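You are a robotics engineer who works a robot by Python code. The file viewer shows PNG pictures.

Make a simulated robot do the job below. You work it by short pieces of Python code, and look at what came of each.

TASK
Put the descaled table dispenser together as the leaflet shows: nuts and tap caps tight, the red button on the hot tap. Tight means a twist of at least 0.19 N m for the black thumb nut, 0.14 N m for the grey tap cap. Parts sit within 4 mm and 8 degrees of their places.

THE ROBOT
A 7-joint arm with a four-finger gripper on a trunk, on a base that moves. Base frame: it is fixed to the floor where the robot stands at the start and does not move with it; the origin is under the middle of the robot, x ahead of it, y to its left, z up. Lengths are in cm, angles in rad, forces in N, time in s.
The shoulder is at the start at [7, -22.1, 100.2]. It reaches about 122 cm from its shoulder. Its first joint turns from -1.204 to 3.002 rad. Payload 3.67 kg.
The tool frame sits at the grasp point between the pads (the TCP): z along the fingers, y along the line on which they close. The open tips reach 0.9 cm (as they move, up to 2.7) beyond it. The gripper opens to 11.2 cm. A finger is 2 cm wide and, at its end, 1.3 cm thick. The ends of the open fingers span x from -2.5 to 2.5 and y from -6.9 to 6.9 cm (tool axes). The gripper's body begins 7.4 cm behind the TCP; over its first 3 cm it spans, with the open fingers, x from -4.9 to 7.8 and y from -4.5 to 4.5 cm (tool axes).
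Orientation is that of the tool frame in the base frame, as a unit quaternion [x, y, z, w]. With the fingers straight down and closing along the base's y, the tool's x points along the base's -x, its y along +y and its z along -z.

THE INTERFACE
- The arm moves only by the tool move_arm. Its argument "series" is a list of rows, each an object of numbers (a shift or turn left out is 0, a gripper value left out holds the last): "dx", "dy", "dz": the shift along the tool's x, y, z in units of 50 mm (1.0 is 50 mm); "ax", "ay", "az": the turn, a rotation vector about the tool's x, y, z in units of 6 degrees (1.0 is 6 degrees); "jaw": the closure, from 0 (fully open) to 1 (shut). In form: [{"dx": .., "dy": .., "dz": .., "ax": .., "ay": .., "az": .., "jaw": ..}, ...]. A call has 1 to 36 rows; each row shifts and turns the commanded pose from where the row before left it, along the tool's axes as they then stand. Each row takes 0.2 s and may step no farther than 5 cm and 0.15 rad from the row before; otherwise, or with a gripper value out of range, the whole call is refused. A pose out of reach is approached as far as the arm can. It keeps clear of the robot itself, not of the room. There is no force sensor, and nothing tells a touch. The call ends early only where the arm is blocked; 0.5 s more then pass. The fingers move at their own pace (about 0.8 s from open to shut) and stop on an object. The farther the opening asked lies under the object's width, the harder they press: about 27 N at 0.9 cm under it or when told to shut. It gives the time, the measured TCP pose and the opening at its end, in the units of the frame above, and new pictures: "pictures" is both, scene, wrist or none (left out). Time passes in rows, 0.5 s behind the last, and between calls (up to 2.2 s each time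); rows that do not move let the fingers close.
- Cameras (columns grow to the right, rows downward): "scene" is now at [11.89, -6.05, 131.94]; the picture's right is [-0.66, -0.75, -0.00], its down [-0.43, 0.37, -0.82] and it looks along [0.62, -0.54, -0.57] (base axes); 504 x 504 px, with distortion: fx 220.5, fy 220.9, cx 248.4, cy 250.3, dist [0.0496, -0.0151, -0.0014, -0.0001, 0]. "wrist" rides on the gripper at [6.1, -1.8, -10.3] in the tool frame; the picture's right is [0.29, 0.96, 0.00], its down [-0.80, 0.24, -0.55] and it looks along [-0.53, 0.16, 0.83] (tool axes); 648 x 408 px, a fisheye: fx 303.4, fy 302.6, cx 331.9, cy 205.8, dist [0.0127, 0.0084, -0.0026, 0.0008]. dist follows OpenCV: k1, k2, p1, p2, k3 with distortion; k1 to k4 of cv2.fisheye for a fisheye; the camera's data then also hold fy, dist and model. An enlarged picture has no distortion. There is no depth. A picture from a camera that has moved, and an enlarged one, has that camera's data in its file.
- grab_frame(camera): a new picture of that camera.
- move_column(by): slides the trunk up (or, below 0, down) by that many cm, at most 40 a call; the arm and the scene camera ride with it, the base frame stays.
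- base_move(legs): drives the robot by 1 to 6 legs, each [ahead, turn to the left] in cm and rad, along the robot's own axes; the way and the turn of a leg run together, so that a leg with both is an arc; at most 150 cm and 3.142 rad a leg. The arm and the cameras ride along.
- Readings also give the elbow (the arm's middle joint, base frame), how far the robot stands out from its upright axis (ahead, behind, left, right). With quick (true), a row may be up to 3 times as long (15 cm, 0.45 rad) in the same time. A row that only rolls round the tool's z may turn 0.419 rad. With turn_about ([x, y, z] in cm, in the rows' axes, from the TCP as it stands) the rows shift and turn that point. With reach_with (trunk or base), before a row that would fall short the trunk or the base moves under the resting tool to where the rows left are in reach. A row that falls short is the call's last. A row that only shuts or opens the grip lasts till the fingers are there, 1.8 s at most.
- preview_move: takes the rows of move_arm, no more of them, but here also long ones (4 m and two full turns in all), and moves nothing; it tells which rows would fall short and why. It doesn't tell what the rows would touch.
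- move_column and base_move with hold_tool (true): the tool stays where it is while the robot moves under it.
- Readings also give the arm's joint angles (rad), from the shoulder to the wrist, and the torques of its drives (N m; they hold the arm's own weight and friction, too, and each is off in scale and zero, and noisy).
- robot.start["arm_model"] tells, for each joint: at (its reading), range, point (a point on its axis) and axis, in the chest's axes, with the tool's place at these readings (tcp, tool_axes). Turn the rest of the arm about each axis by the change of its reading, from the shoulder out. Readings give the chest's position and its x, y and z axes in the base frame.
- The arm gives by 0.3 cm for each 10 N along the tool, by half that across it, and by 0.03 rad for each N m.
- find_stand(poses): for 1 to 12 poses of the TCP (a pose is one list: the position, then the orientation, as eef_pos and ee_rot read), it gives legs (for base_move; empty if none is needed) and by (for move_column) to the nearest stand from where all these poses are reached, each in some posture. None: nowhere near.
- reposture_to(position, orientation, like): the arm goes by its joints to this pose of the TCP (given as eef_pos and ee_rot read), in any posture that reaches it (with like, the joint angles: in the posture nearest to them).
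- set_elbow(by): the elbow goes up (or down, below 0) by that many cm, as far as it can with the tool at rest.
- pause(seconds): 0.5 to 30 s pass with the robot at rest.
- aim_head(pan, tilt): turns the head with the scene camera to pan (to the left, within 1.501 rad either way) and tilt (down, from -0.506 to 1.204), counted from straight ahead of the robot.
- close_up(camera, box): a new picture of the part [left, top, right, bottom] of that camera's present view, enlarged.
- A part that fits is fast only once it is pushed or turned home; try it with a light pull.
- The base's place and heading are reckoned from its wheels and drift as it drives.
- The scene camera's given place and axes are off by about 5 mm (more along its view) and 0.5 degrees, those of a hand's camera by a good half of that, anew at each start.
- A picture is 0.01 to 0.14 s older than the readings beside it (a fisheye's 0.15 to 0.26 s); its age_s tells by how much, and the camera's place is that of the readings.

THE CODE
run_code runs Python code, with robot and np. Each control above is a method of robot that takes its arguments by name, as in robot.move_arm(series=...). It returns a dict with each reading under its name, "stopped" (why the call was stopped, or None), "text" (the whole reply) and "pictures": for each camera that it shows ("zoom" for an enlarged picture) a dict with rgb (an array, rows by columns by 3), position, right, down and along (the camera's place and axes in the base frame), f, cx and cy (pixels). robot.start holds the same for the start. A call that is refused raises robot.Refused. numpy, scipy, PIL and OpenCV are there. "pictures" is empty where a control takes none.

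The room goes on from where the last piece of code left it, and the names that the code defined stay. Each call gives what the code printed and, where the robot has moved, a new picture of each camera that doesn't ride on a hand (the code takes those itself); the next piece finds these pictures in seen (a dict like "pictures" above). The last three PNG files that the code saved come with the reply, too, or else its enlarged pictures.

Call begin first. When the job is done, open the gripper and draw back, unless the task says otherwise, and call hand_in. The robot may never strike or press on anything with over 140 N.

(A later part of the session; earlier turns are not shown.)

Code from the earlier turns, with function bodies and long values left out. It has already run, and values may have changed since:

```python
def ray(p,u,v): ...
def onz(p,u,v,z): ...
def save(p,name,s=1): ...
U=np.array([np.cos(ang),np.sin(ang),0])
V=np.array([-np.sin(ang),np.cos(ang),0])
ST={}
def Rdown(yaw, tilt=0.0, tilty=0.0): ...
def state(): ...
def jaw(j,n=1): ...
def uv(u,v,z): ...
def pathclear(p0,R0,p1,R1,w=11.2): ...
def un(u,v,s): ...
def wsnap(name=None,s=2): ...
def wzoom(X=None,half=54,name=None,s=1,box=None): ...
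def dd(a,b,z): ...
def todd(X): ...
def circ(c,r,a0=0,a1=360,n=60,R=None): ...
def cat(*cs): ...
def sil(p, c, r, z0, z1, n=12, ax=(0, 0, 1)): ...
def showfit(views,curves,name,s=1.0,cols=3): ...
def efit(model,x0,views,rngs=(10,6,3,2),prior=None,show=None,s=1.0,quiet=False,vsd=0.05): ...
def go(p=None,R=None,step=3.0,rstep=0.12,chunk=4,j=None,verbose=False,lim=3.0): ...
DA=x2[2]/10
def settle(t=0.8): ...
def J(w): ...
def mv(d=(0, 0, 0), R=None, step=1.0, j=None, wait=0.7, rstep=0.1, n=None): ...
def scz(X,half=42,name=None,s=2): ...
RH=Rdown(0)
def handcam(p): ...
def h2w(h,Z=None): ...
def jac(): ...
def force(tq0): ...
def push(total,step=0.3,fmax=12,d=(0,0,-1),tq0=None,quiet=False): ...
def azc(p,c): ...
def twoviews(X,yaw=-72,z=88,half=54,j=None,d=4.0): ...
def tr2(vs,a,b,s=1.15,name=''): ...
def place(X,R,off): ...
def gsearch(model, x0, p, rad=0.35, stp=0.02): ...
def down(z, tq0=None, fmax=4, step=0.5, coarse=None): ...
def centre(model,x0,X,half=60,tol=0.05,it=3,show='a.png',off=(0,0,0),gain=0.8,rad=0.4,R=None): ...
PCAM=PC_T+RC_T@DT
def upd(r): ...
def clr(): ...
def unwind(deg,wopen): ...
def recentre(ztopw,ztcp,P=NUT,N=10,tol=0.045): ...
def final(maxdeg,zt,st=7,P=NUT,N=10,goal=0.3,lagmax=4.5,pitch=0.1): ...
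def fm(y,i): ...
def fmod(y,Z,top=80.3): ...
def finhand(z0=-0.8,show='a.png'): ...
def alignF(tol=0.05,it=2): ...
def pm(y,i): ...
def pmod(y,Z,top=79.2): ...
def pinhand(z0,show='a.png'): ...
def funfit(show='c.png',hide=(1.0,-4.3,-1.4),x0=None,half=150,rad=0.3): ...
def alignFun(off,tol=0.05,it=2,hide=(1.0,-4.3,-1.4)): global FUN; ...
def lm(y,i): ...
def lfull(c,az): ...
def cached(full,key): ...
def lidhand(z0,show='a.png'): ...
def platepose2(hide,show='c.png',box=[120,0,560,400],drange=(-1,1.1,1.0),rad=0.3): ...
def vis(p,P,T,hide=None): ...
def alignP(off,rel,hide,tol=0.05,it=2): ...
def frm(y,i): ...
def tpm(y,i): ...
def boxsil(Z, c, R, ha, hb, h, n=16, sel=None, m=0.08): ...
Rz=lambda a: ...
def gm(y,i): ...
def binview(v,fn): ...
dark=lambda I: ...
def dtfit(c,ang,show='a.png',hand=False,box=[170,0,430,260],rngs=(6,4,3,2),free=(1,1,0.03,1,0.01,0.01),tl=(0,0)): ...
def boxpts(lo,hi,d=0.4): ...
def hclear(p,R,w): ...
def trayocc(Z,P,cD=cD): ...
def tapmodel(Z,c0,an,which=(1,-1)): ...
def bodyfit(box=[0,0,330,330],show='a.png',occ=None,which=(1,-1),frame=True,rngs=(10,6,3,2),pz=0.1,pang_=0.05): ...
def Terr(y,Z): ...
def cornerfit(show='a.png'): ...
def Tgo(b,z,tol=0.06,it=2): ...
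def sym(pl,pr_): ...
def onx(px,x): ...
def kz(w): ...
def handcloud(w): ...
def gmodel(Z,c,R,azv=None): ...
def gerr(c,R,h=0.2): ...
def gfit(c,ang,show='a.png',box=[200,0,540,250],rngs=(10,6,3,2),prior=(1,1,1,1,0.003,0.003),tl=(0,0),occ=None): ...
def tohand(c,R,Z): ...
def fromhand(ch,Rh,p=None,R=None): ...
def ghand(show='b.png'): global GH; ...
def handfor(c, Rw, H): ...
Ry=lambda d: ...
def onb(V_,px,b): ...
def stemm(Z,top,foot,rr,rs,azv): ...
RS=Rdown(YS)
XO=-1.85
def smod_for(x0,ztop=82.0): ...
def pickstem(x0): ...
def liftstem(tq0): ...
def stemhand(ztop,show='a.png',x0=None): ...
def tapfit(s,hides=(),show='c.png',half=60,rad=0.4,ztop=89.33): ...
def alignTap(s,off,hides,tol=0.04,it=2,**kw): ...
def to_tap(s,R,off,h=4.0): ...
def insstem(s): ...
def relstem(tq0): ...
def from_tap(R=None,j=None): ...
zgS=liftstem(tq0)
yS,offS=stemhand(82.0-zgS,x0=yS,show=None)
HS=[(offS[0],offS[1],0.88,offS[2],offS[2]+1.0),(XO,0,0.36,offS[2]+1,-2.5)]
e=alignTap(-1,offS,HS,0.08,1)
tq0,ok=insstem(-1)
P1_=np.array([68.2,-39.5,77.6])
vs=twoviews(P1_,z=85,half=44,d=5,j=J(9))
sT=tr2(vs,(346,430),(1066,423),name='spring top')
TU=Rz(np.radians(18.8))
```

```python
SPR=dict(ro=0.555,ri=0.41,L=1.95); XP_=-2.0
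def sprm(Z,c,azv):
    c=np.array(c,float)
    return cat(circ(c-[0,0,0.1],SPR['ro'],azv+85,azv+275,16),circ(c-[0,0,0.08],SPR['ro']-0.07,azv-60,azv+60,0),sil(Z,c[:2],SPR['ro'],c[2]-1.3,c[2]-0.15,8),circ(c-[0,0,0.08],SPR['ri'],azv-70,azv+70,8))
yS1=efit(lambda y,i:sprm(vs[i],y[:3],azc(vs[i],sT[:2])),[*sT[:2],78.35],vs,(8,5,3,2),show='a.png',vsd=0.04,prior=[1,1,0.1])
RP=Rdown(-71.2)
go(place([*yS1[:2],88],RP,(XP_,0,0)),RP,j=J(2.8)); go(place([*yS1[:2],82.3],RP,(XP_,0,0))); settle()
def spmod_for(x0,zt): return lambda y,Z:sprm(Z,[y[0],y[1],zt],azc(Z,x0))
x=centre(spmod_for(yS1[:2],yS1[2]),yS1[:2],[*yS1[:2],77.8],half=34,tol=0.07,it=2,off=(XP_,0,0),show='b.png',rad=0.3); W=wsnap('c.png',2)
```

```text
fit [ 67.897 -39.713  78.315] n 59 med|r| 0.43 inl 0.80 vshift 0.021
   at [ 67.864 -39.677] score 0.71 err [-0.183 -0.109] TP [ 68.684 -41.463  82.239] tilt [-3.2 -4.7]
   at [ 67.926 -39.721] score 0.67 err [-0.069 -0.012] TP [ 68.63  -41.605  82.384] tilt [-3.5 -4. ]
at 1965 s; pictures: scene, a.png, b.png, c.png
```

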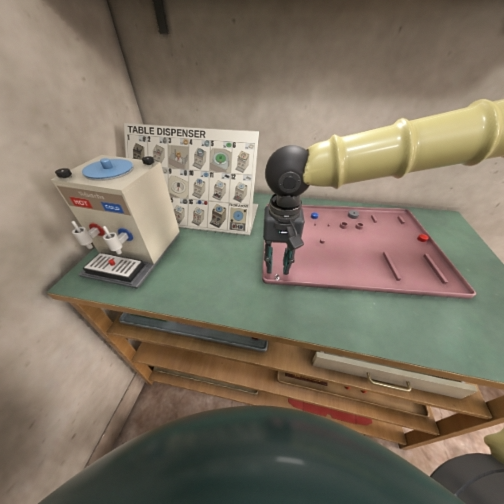

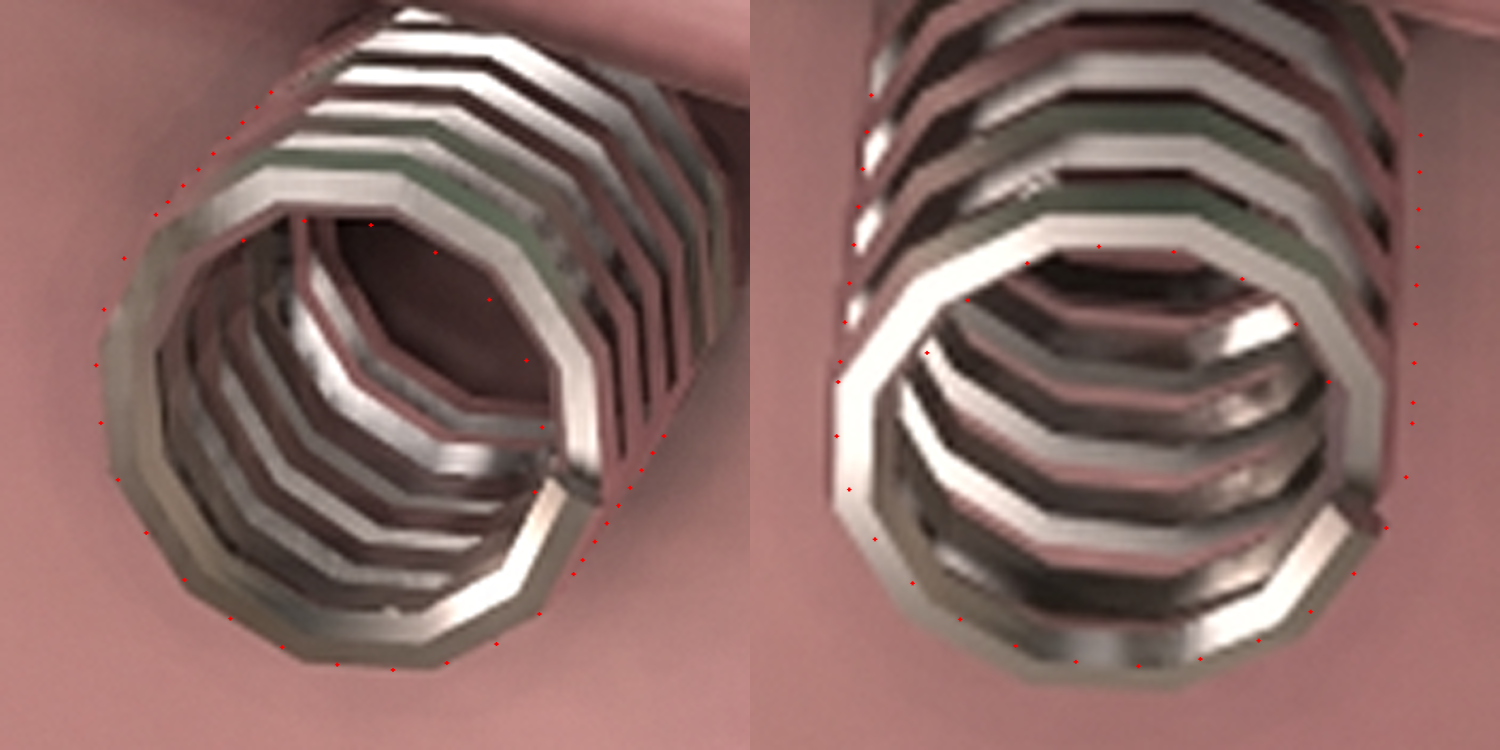

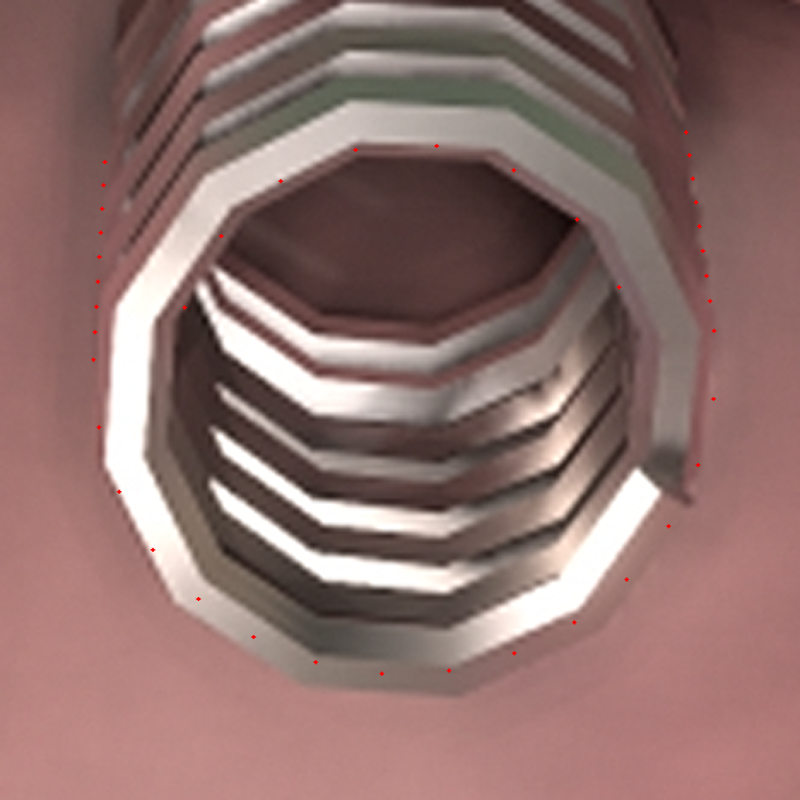

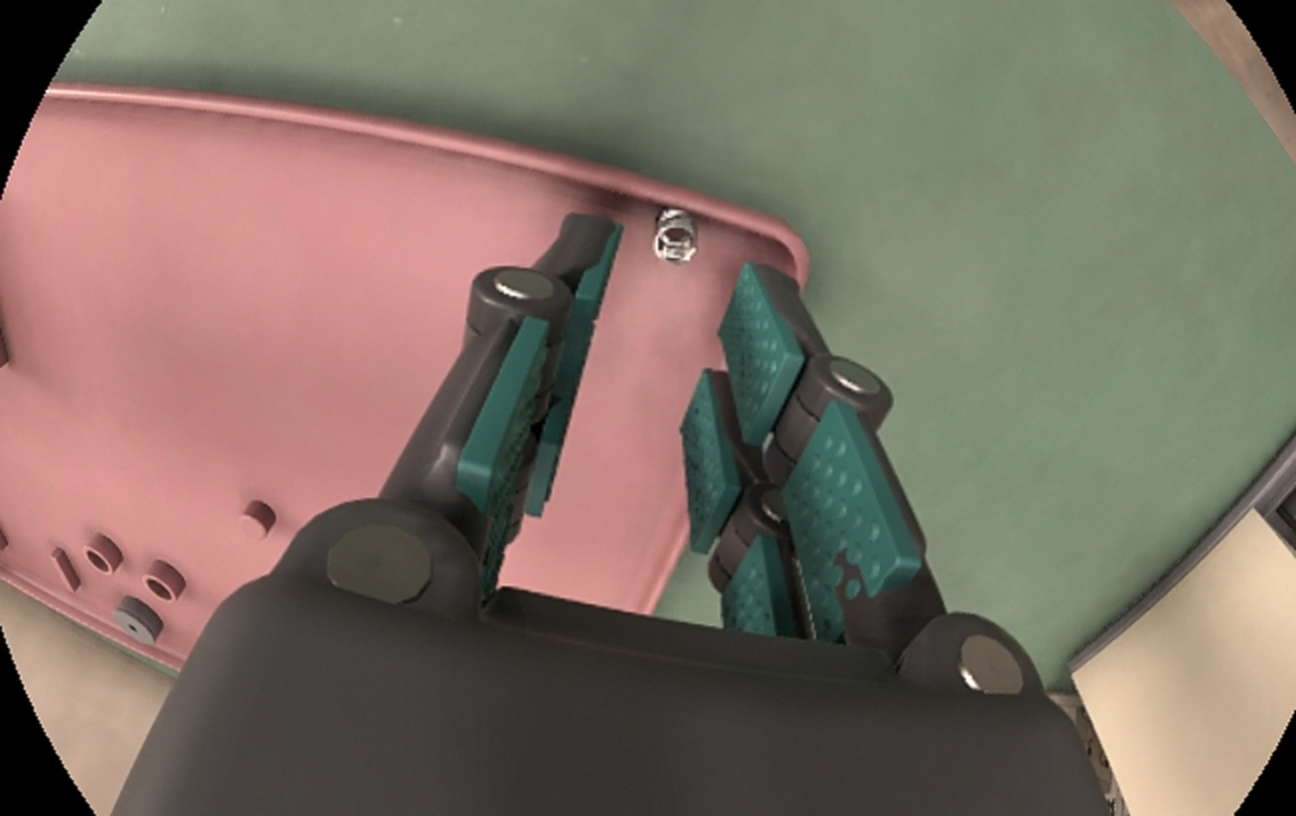

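```python
jaw(J(2.3)); tq0=down(80.4,step=0.3,fmax=2.5)
x=centre(spmod_for(yS1[:2],yS1[2]),x,[*yS1[:2],77.8],half=36,tol=0.05,it=2,off=(XP_,0,0),show=None,rad=0.25)
jaw(J(1.5)); settle(0.5); jaw(J(1.15)); jaw(J(0.6)); settle(0.7); W=wsnap(); zgR=W['TP'][2]; print(ST['w'],force(tq0)[:3],zgR)
mv([0,0,1.5],step=0.4); mv([0,0,3]); W=wsnap(); Z=wzoom(h2w([XP_,0,-3]),30,'b.png',1.5); Zs=scz(h2w([XP_,0,-3]),16,'c.png',2); print(ST['w'])
```

```text
at [ 67.865 -39.735] score 0.72 err [0.039 0.014] TP [ 68.461 -41.645  80.512] tilt [-3.6 -4.7]
1.17 [-0.313  0.683 -0.225] 80.57002283532161
1.17
at 1978 s; pictures: scene, b.png, c.png
```

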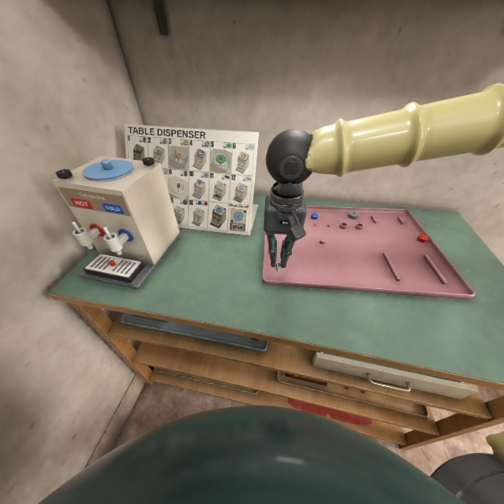

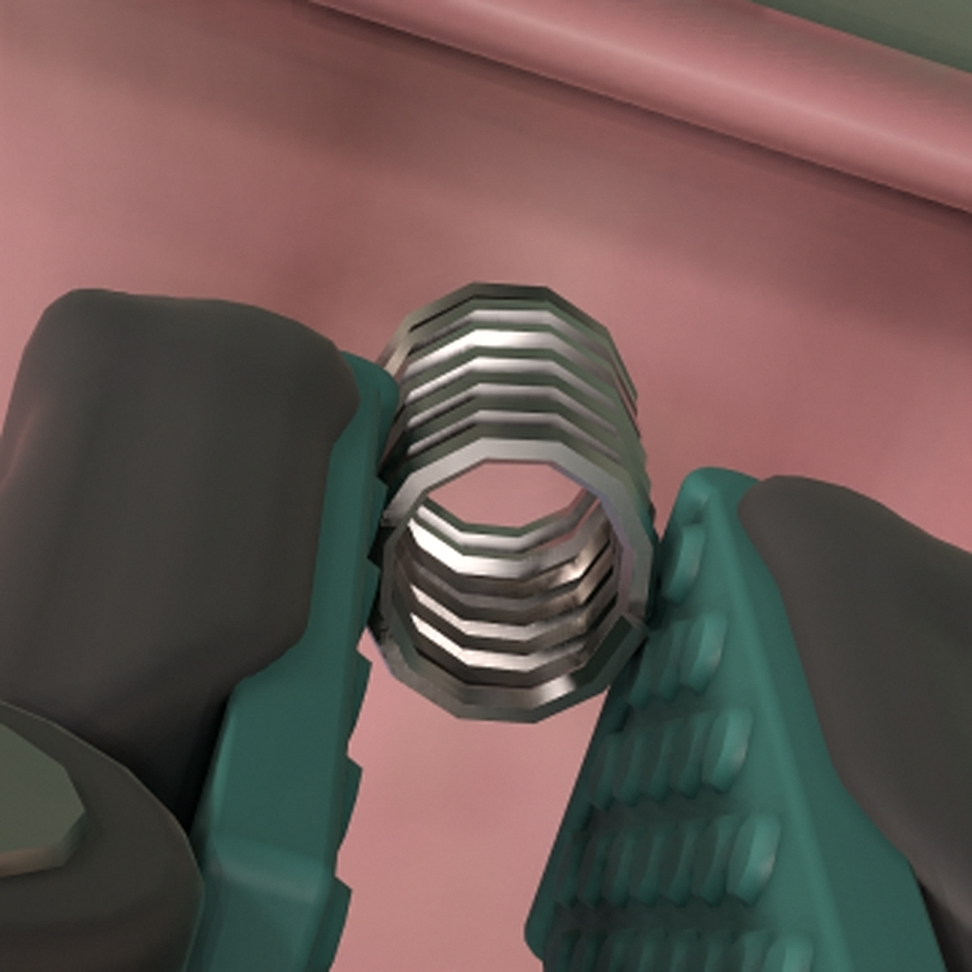

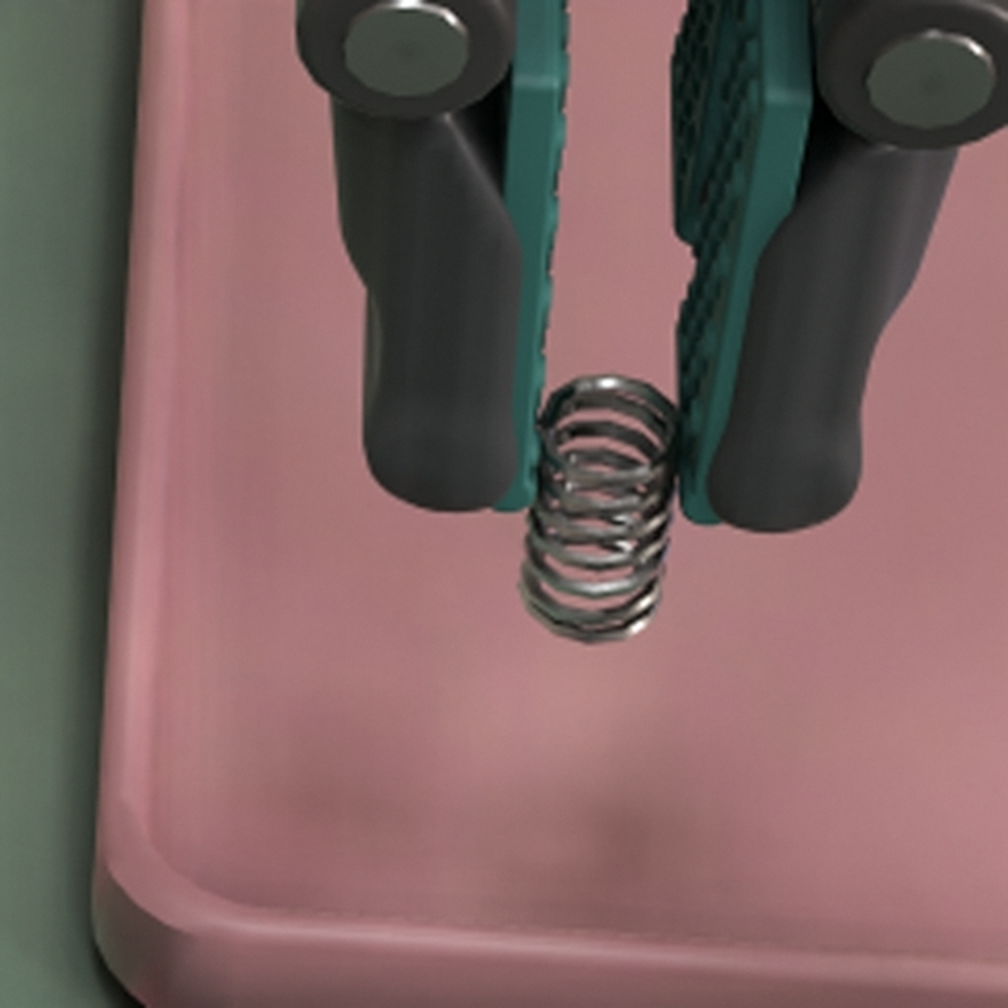

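```python
def springhand(zbot,show='a.png',x0=None):
    W=wsnap(); Z=wzoom(h2w([XP_,0,zbot+1.0]),30); Hc=handcam(Z); az=azc(Hc,[XP_,0]); r=0.565
    Hb=binview(Hc,lambda I:np.clip(((I[...,0]-I[...,1])/(I[...,0]+I[...,1]+10)-0.05)/0.08,0,1)) if x0 is None else Hc
    def m(y,i): return cat(circ([y[0],y[1],zbot+1.87],r,az+135,az+225,12),circ([y[2],y[3],zbot+0.07],r,az-70,az+50,16))
    y=efit(m,[XP_,0,XP_,0] if x0 is None else x0,[Hb],(22,12,6,3,2) if x0 is None else (4,3,2),prior=[.3,.05,.3,.1]); showfit([Hc],[m(y,0)[0]],show)
    return y,np.array([y[2],y[3],zbot])
yR,offR=springhand(76.38-zgR)
def rodfit(s,hides=(),show='c.png',ztop=92.02):
    X=dd(4*s,11.46,ztop); W=wsnap(); Z=wzoom(X-[0,0,1.0],36); az=azc(Z,X[:2])
    def full(y):
        c=np.array([y[0],y[1],ztop]); return cat(sil(Z,c[:2],0.295,ztop-2.2,ztop-0.3,12),circ(c,0.168,n=10),circ(c-[0,0,0.25],0.295,az-70,az+70,8))
    P,T=full(X); ok=vis(Z,P,T); Ph=(P-Z['TP'])@Z['TR']@RH; cp=RH@PCAM
    for (hx,hy,r,z0,z1) in hides:
        for z in np.linspace(z0,z1,8):
            t=(z-cp[2])/(Ph[:,2]-cp[2]); Q=cp+(Ph-cp)*t[:,None]; ok&=~((Ph[:,2]<z)&(np.hypot(Q[:,0]-hx,Q[:,1]-hy)<r))
    fn=lambda y:tuple(a[ok] for a in full(y))
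    x,sc=gsearch(fn,X[:2],Z,0.3); y=efit(lambda y,i:fn(y),x,[Z],(4,3,2),show=show,quiet=True); return np.r_[y,ztop],sc,ok.sum(),Z
to_tap(1,RS,offR,2.7+2.5); upd(robot.aim_head(pan=0.55,tilt=0.5))
HR=[(offR[0],offR[1],0.64,offR[2],offR[2]+2.0)]
def rodhide(s): 
    h=RH@ST['R'].T@(dd(4*s,11.46,92.0)-ST['p']); return [(h[0],h[1],0.38,h[2]-3,h[2])]
e=alignTap(1,offR,HR+rodhide(1),0.08,1,show='b.png'); y,sc,n,Z=rodfit(1,HR); print('rod',todd(y),sc,n,'err',(y-h2w(offR,Z)))
```

```text
fit [-2.019  0.009 -1.992  0.01 ] n 25 med|r| 0.46 inl 0.72 
tap [ 4.128 11.6   89.359] 0.79 75 err [0.025 0.027] part above top 5.21 tilt [0.8 4.4]
rod [ 4.008 11.607 92.02 ] 0.6617337478583674 42 err [-0.094  0.013 -2.544]
at 1995 s; pictures: scene, a.png, b.png, c.png
```

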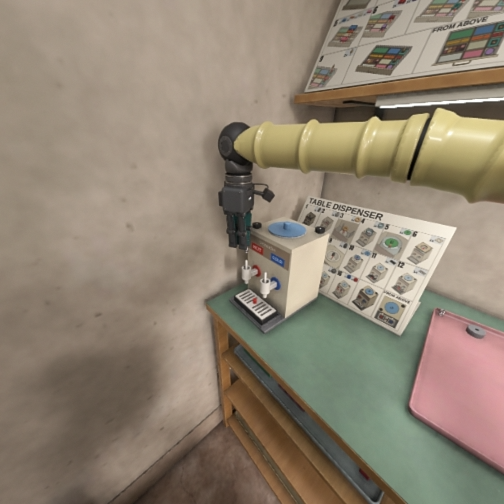

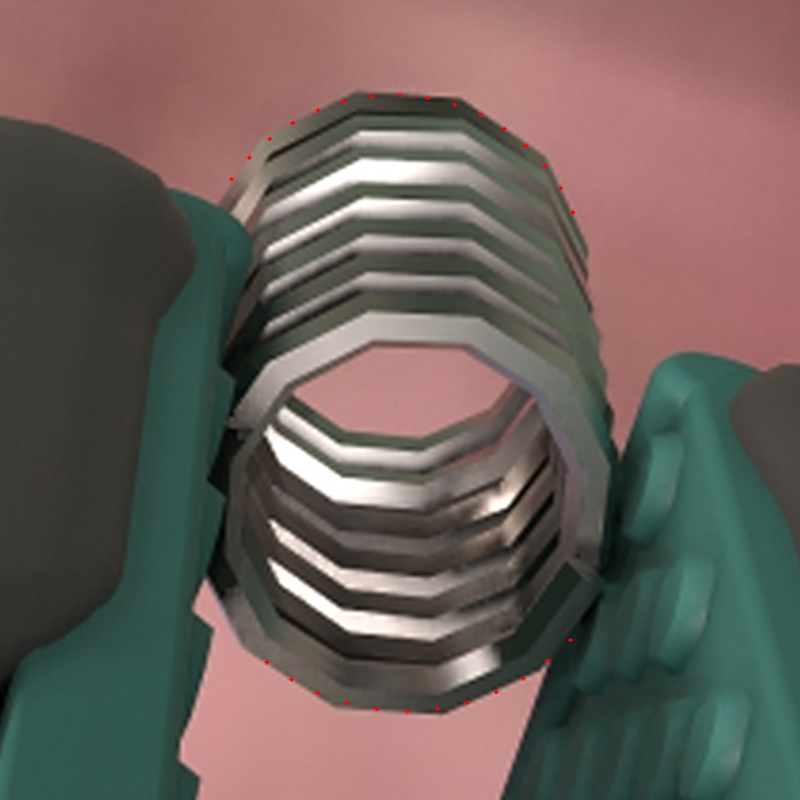

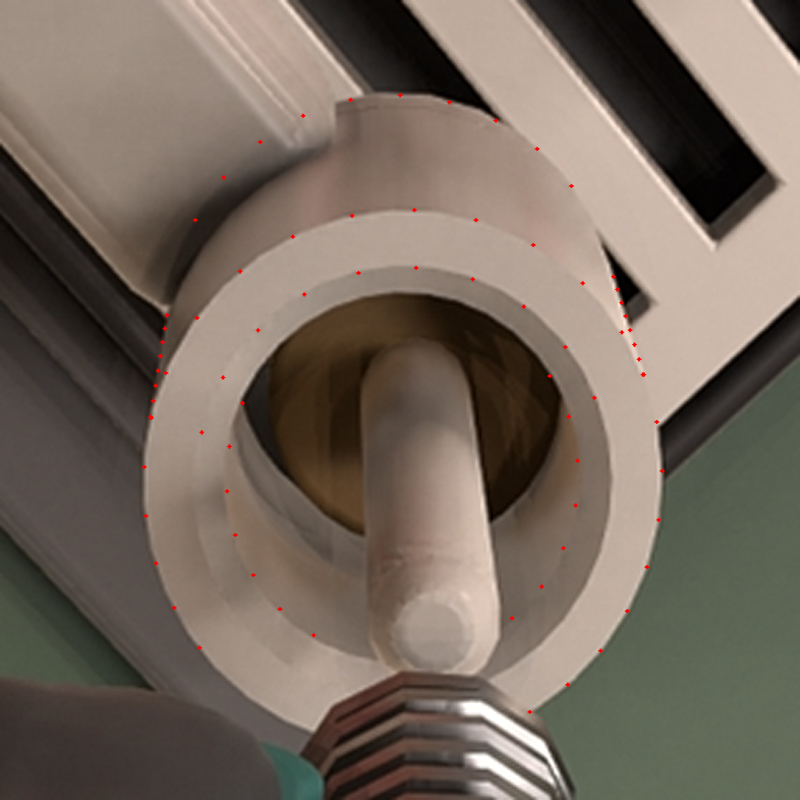

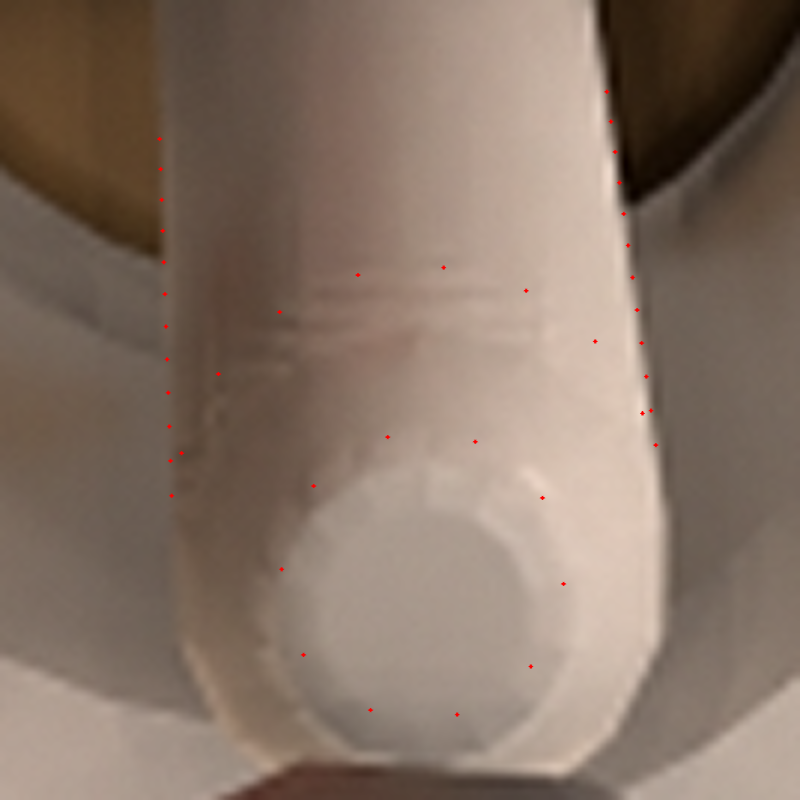

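```python
def insspring(s,dy=0.0):
    o=offR-[0,dy,0]
    down(ST['p'][2]-(h2w(offR)[2]-92.02-0.4),step=0.5,fmax=2.0); e=alignTap(s,o,HR+rodhide(s),0.045,3,show='a.png')
    tq0=push(1.35,0.15,fmax=1.6,quiet=True); F=force(tq0); print('on the rod',F[:3].round(1),h2w(offR)[2])
    W=wsnap(); Z=wzoom(h2w(offR+[0,0,0.5]),36,'c.png',1.3)
    return tq0,np.linalg.norm(F[:3])<1.8
tq0,ok=insspring(1,0.05); Zs=scz(dd(4,11.46,91.5),16,'b.png',2)
```

```text
tap [ 4.001 11.501 89.322] 0.84 63 err [-0.038  0.122] part above top 3.05 tilt [0.5 3.7]
tap [ 4.093 11.516 89.324] 0.86 67 err [-0.006  0.003] part above top 3.04 tilt [0.6 4.5]
on the rod [0.  0.3 0.2] 91.02359133553529
at 2012 s; pictures: scene, a.png, c.png, b.png
```

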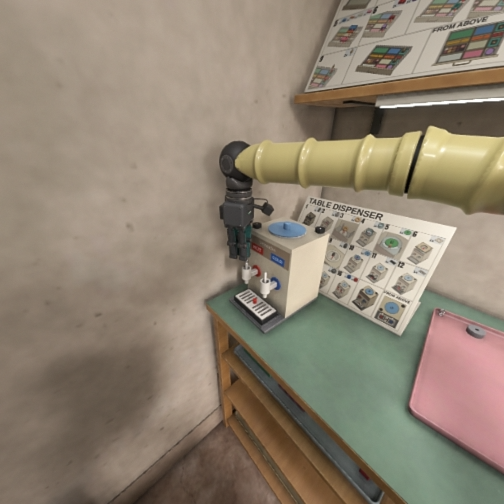

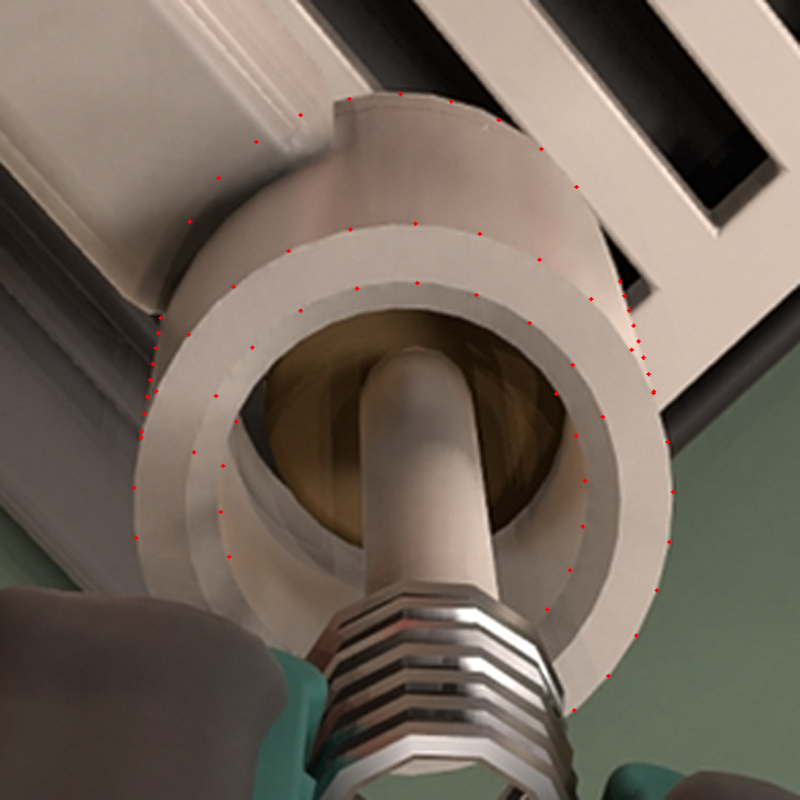

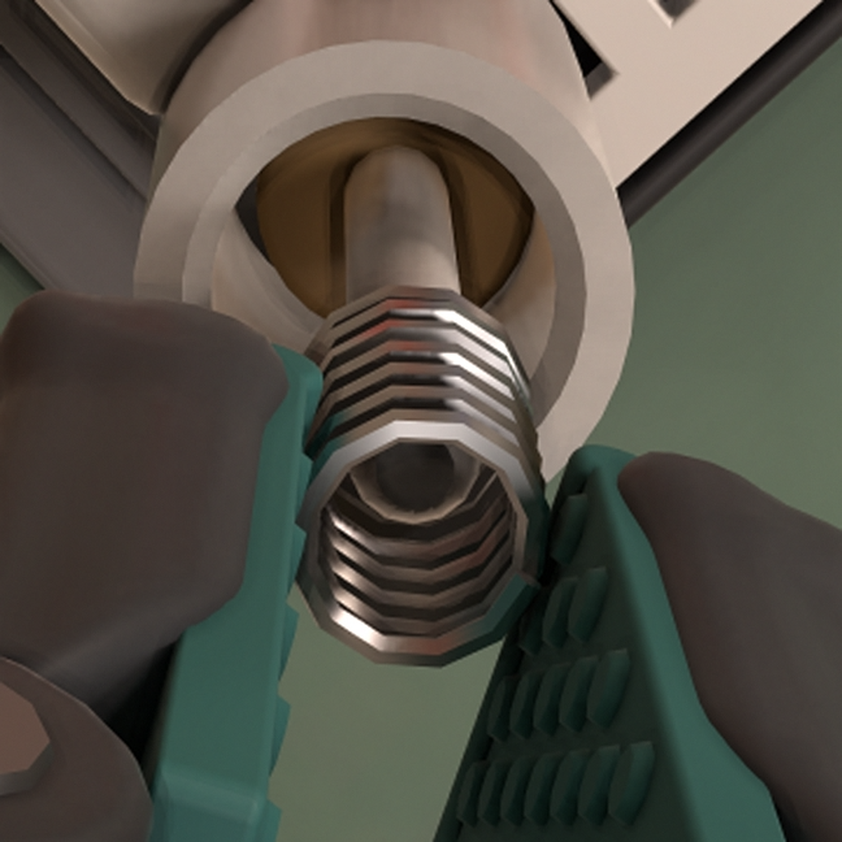

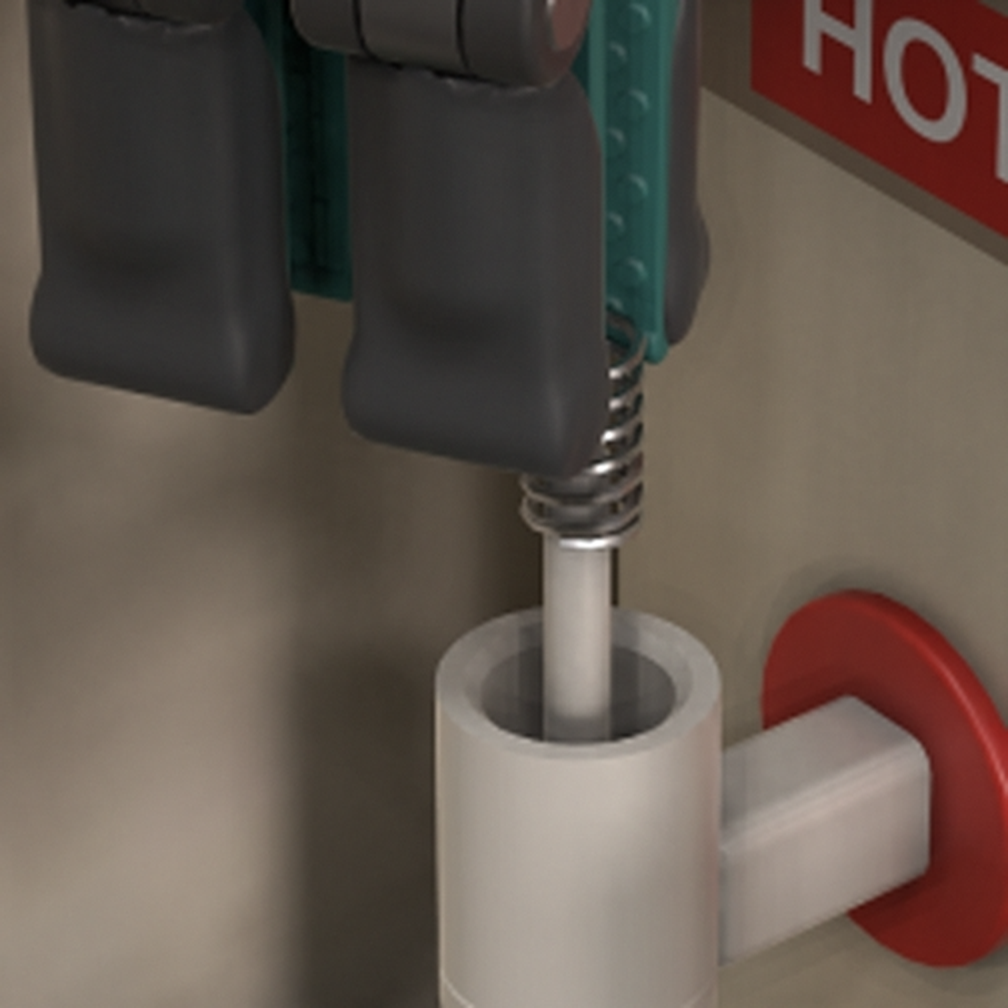

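```python
def relspring(s,tq0):
    print(hclear(np.r_[ST['p'][:2],92.35],ST['R'],1.7))
    push(ST['p'][2]-92.4,0.25,fmax=2.0,tq0=tq0,quiet=True); print(force(tq0)[:3].round(1),ST['p'],'spring bottom',h2w(offR)[2])
    jaw(J(1.7)); settle(0.8); mv([0,0,3.2],step=0.6); W=wsnap(); Z=wzoom(dd(4*s,11.46,89.3),36,'c.png',1.3); mv(Rz(DA)@[0,1.5,3])
relspring(1,tq0); from_tap(j=J(4)); Zs=scz(dd(4,11.46,90),16,'b.png',2)
```

```text
{'hot': 0.1, 'cold': 5.37, 'body': 0.76, 'nut': 1.1, 'lid': 1.46, 'zmin': 89.5}
[-0.1  0.7  0.2] [113.37 -23.68  92.42] spring bottom 88.22359133553529
at 2038 s; pictures: scene, c.png, b.png
```

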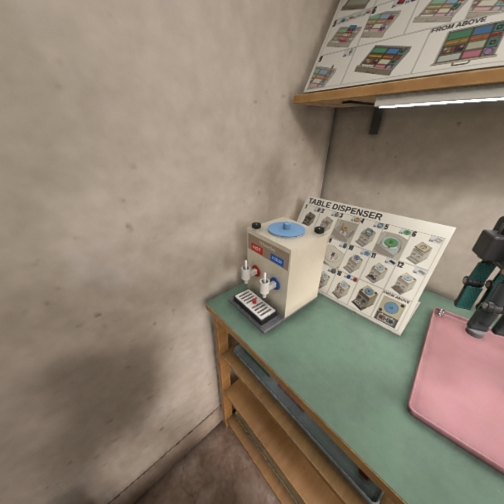

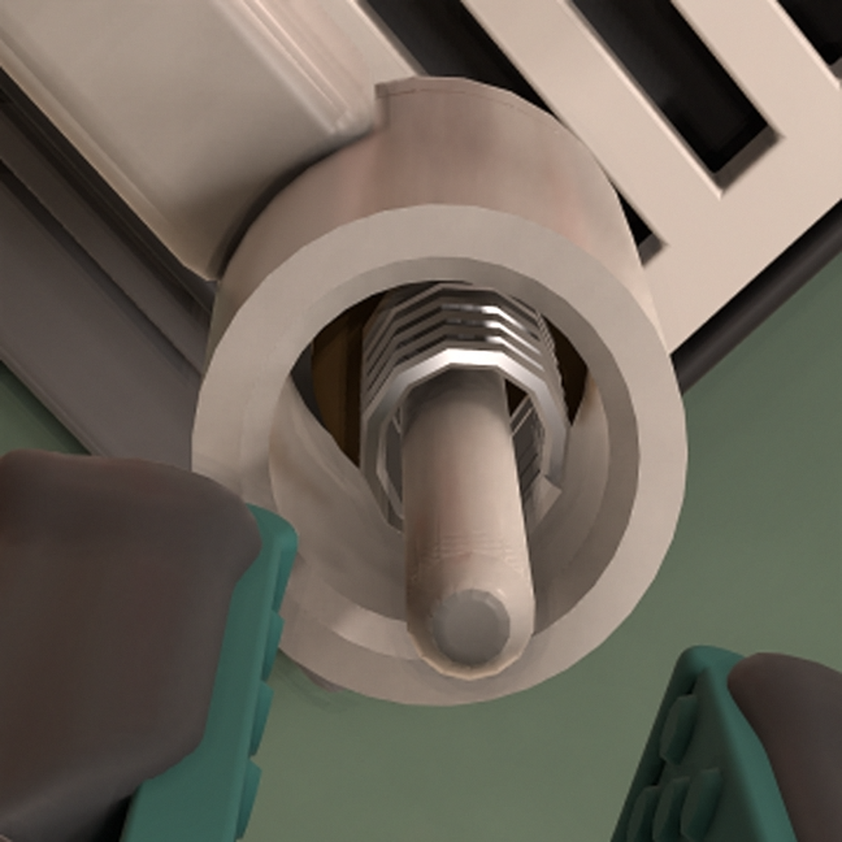

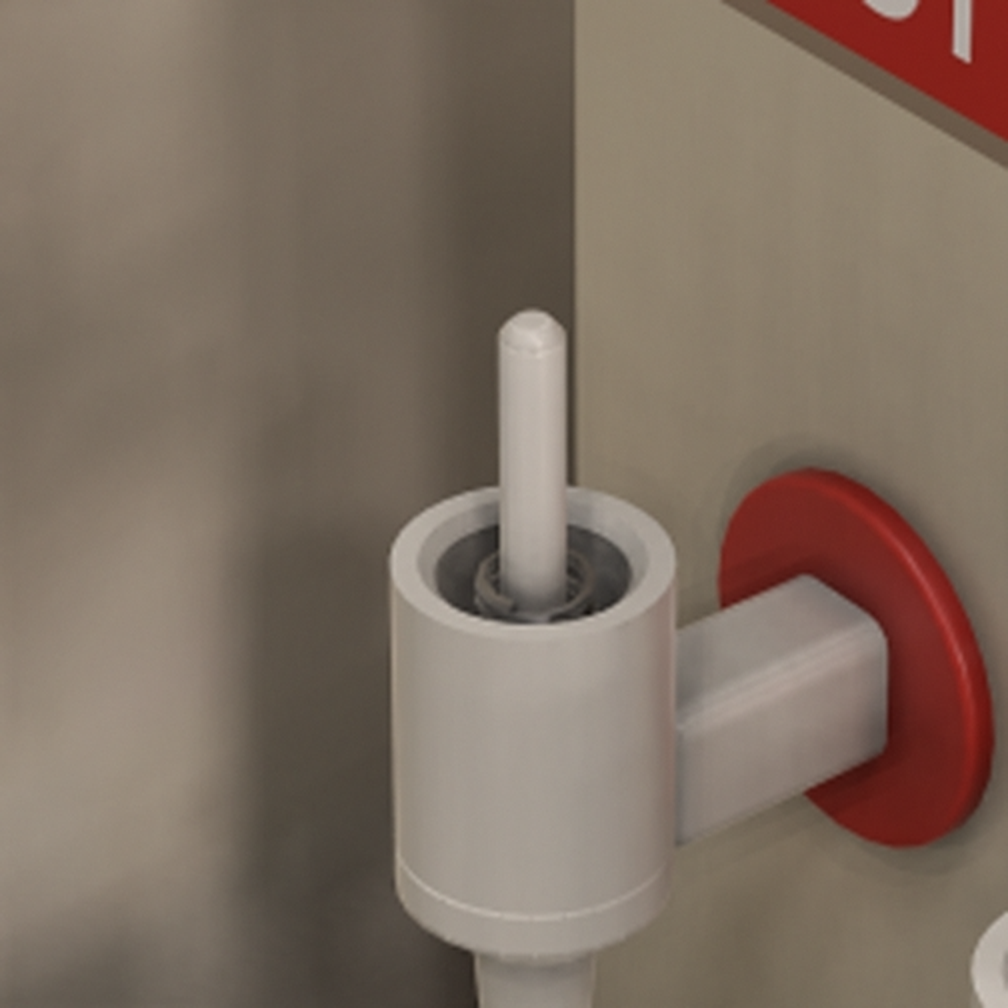

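```python
P2_=np.array([81.36,-71.9,77.6]); upd(robot.aim_head(pan=0.1,tilt=0.5))
vs=[]; R=Rdown(-40)
for p in(uv(55,-80,90),uv(58,-85,88)):
    print(pathclear(ST['p'],ST['R'],p,R,9)); go(uv(55,-74,94),R,j=J(9)) if not vs else None; go(p,R); settle(); W=wsnap(); Z=wzoom(P2_+[2,0,4],130); Z['W']=W; Z['Zs']=wzoom(P2_,44); vs.append(Z)
save(np.hstack([v['rgb'] for v in vs]),'c.png',1.15); save(np.hstack([v['Zs']['rgb'] for v in vs]),'b.png',1.15); state(); print(clr())
Zs=scz(P2_+[3,0,8],60,'a.png',2)
```

```text
{'disp': 25.9, 'tap': 33.5, 'leaf': 5.3, 'shelf': 5.3, 'wall': 11.4, 'tray': 4.0}
{'disp': 31.6, 'tap': 42.5, 'leaf': 2.3, 'shelf': 10.9, 'wall': 6.4, 'tray': 2.0}
t 2046.6 p [ 74.14 -71.24  88.  ] yaw -40.24 zaxis [-0.001 -0.004 -1.   ] w 8.96 
  q [ 2.025  0.714  1.251  1.578 -1.236 -1.559  0.443] tq [45.15 -6.81 18.08 -7.43  0.08  0.16 -0.26] elbow [28.9, -55.42, 109.61] chest [53.73, 9.62, 92.35]
5.9065455734366985
at 2047 s; pictures: scene, c.png, b.png, a.png
```

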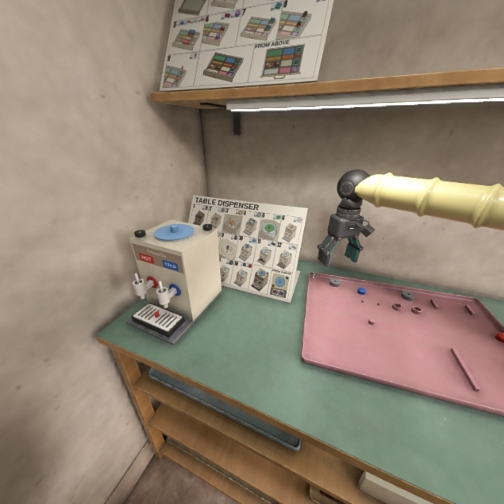

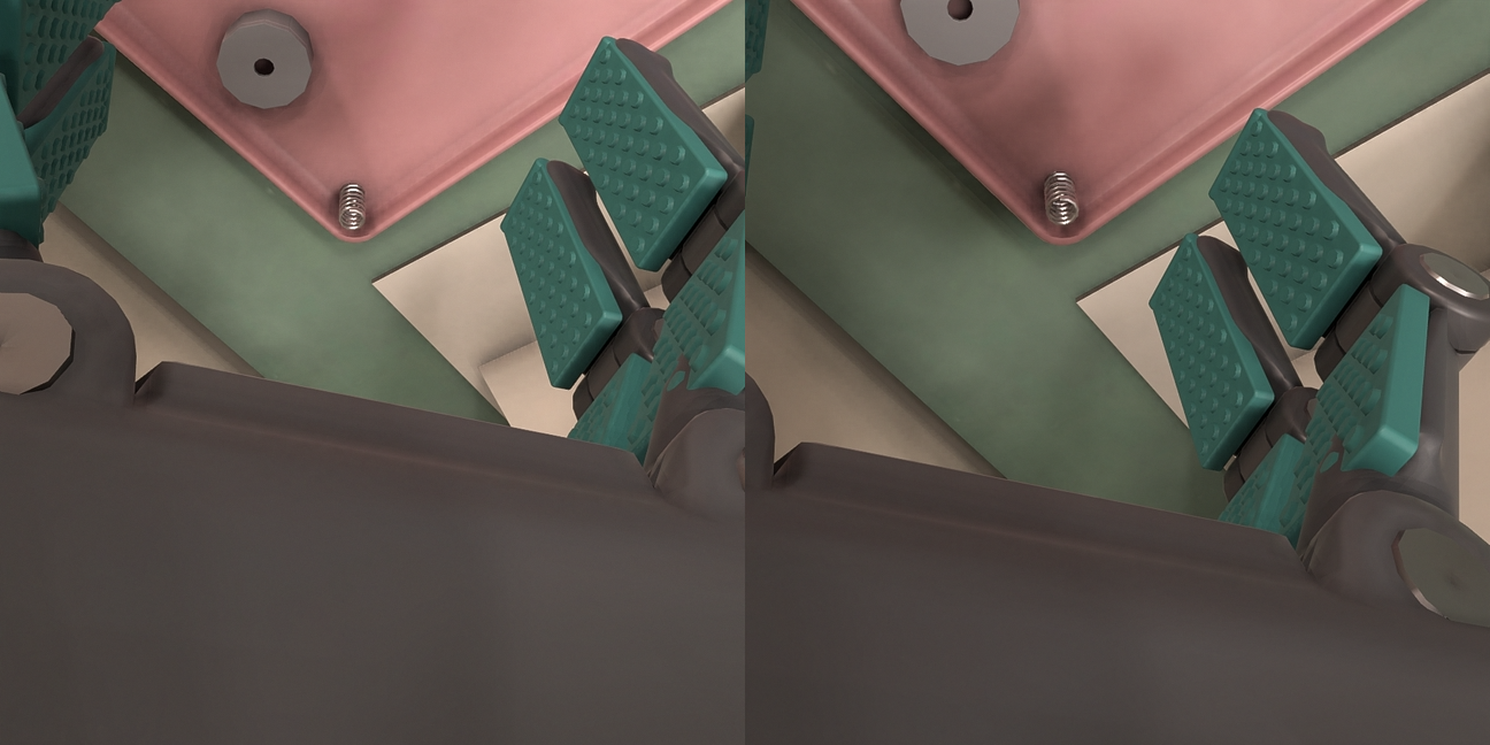

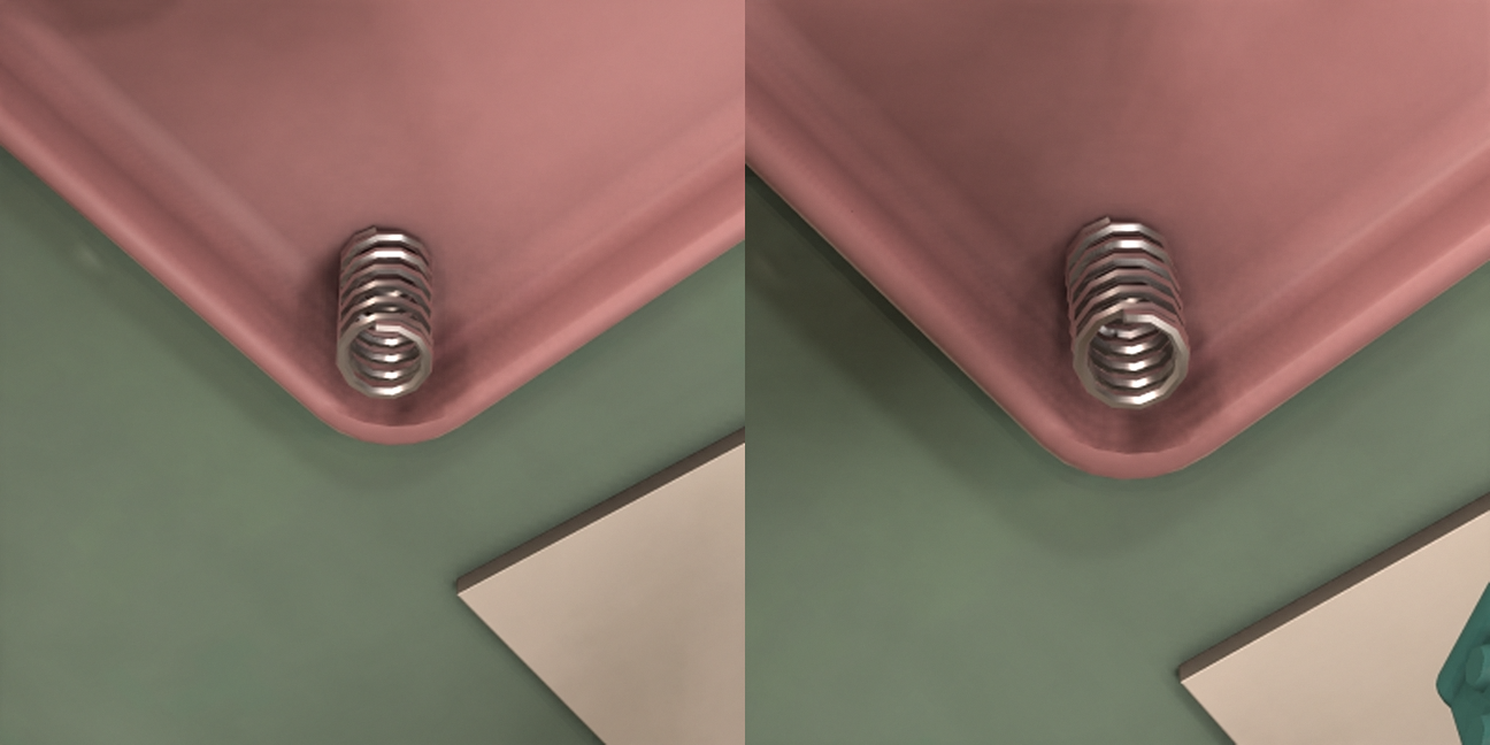

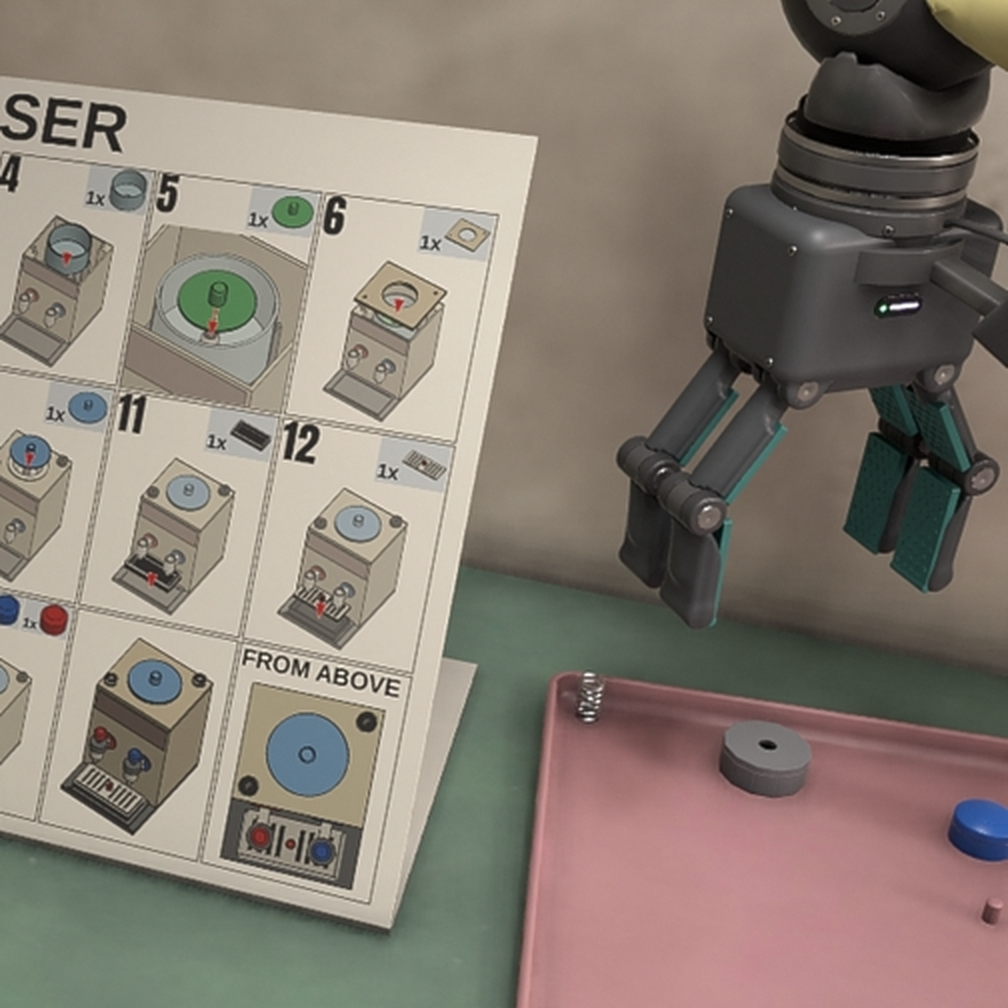

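```python
vz=[v['Zs'] for v in vs]; uvz=lambda X:np.array([X@U,X@V,X[2]]).round(2)
s2T=tr2(vz,(385,360),(1131,359),name='spring top'); fc=tr2(vz,(457,594),(1180,682),name='foot corner'); print(uvz(s2T),uvz(fc))
s2T=np.mean([onz(vz[0],*un(385,360,1.15),78.25),onz(vz[1],*un(1131-745,359,1.15),78.25)],0); print(s2T,uvz(s2T))
print('foot corner by head',uvz(onz(Zs,*un(478,664,2),76.3)),'card bottom',uvz(onz(Zs,*un(390,928,2),76.3)))
print('foot edge',uvz(onz(vz[1],*un(457-22,682,1.15),76.3)),uvz(onz(vz[1],*un(744,510,1.15),76.3)))
for u0 in(68.5,69,69.5):
    d=ray(Zs,*un(537,136,2)); o=Zs['position']; print('top corner',uvz(o+d*(u0-o@U)/(d@U)))
for px in((60,245),(250,410),(700,282),(520,412)): print('rim',(TU.T@(onz(vz[1],*un(*px,1.15),77.65)-s2T)).round(2))
save(vs[1]['W'],'a.png',2)
```

```text
spring top [ 80.875 -71.572  78.116] [0.02 0.02]
foot corner [ 86.652 -72.944  75.895] [0.017 0.017]
[ 64.53 -86.6   78.12] [ 69.9  -89.12  75.89]
[ 80.784 -71.539  78.25 ] [ 64.45 -86.55  78.25]
foot corner by head [ 68.82 -89.42  76.3 ] card bottom [ 68.39 -70.19  76.3 ]
foot edge [ 69.58 -88.98  76.3 ] [ 69.43 -84.95  76.3 ]
top corner [ 68.5  -83.28 103.56]
top corner [ 69.   -87.14 102.35]
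top corner [ 69.5  -91.   101.13]
rim [-2.76 -1.73 -0.6 ]
rim [-0.13 -1.61 -0.6 ]
rim [ 1.64  2.58 -0.6 ]
rim [ 1.68  0.37 -0.6 ]
at 2047 s; pictures: a.png
```

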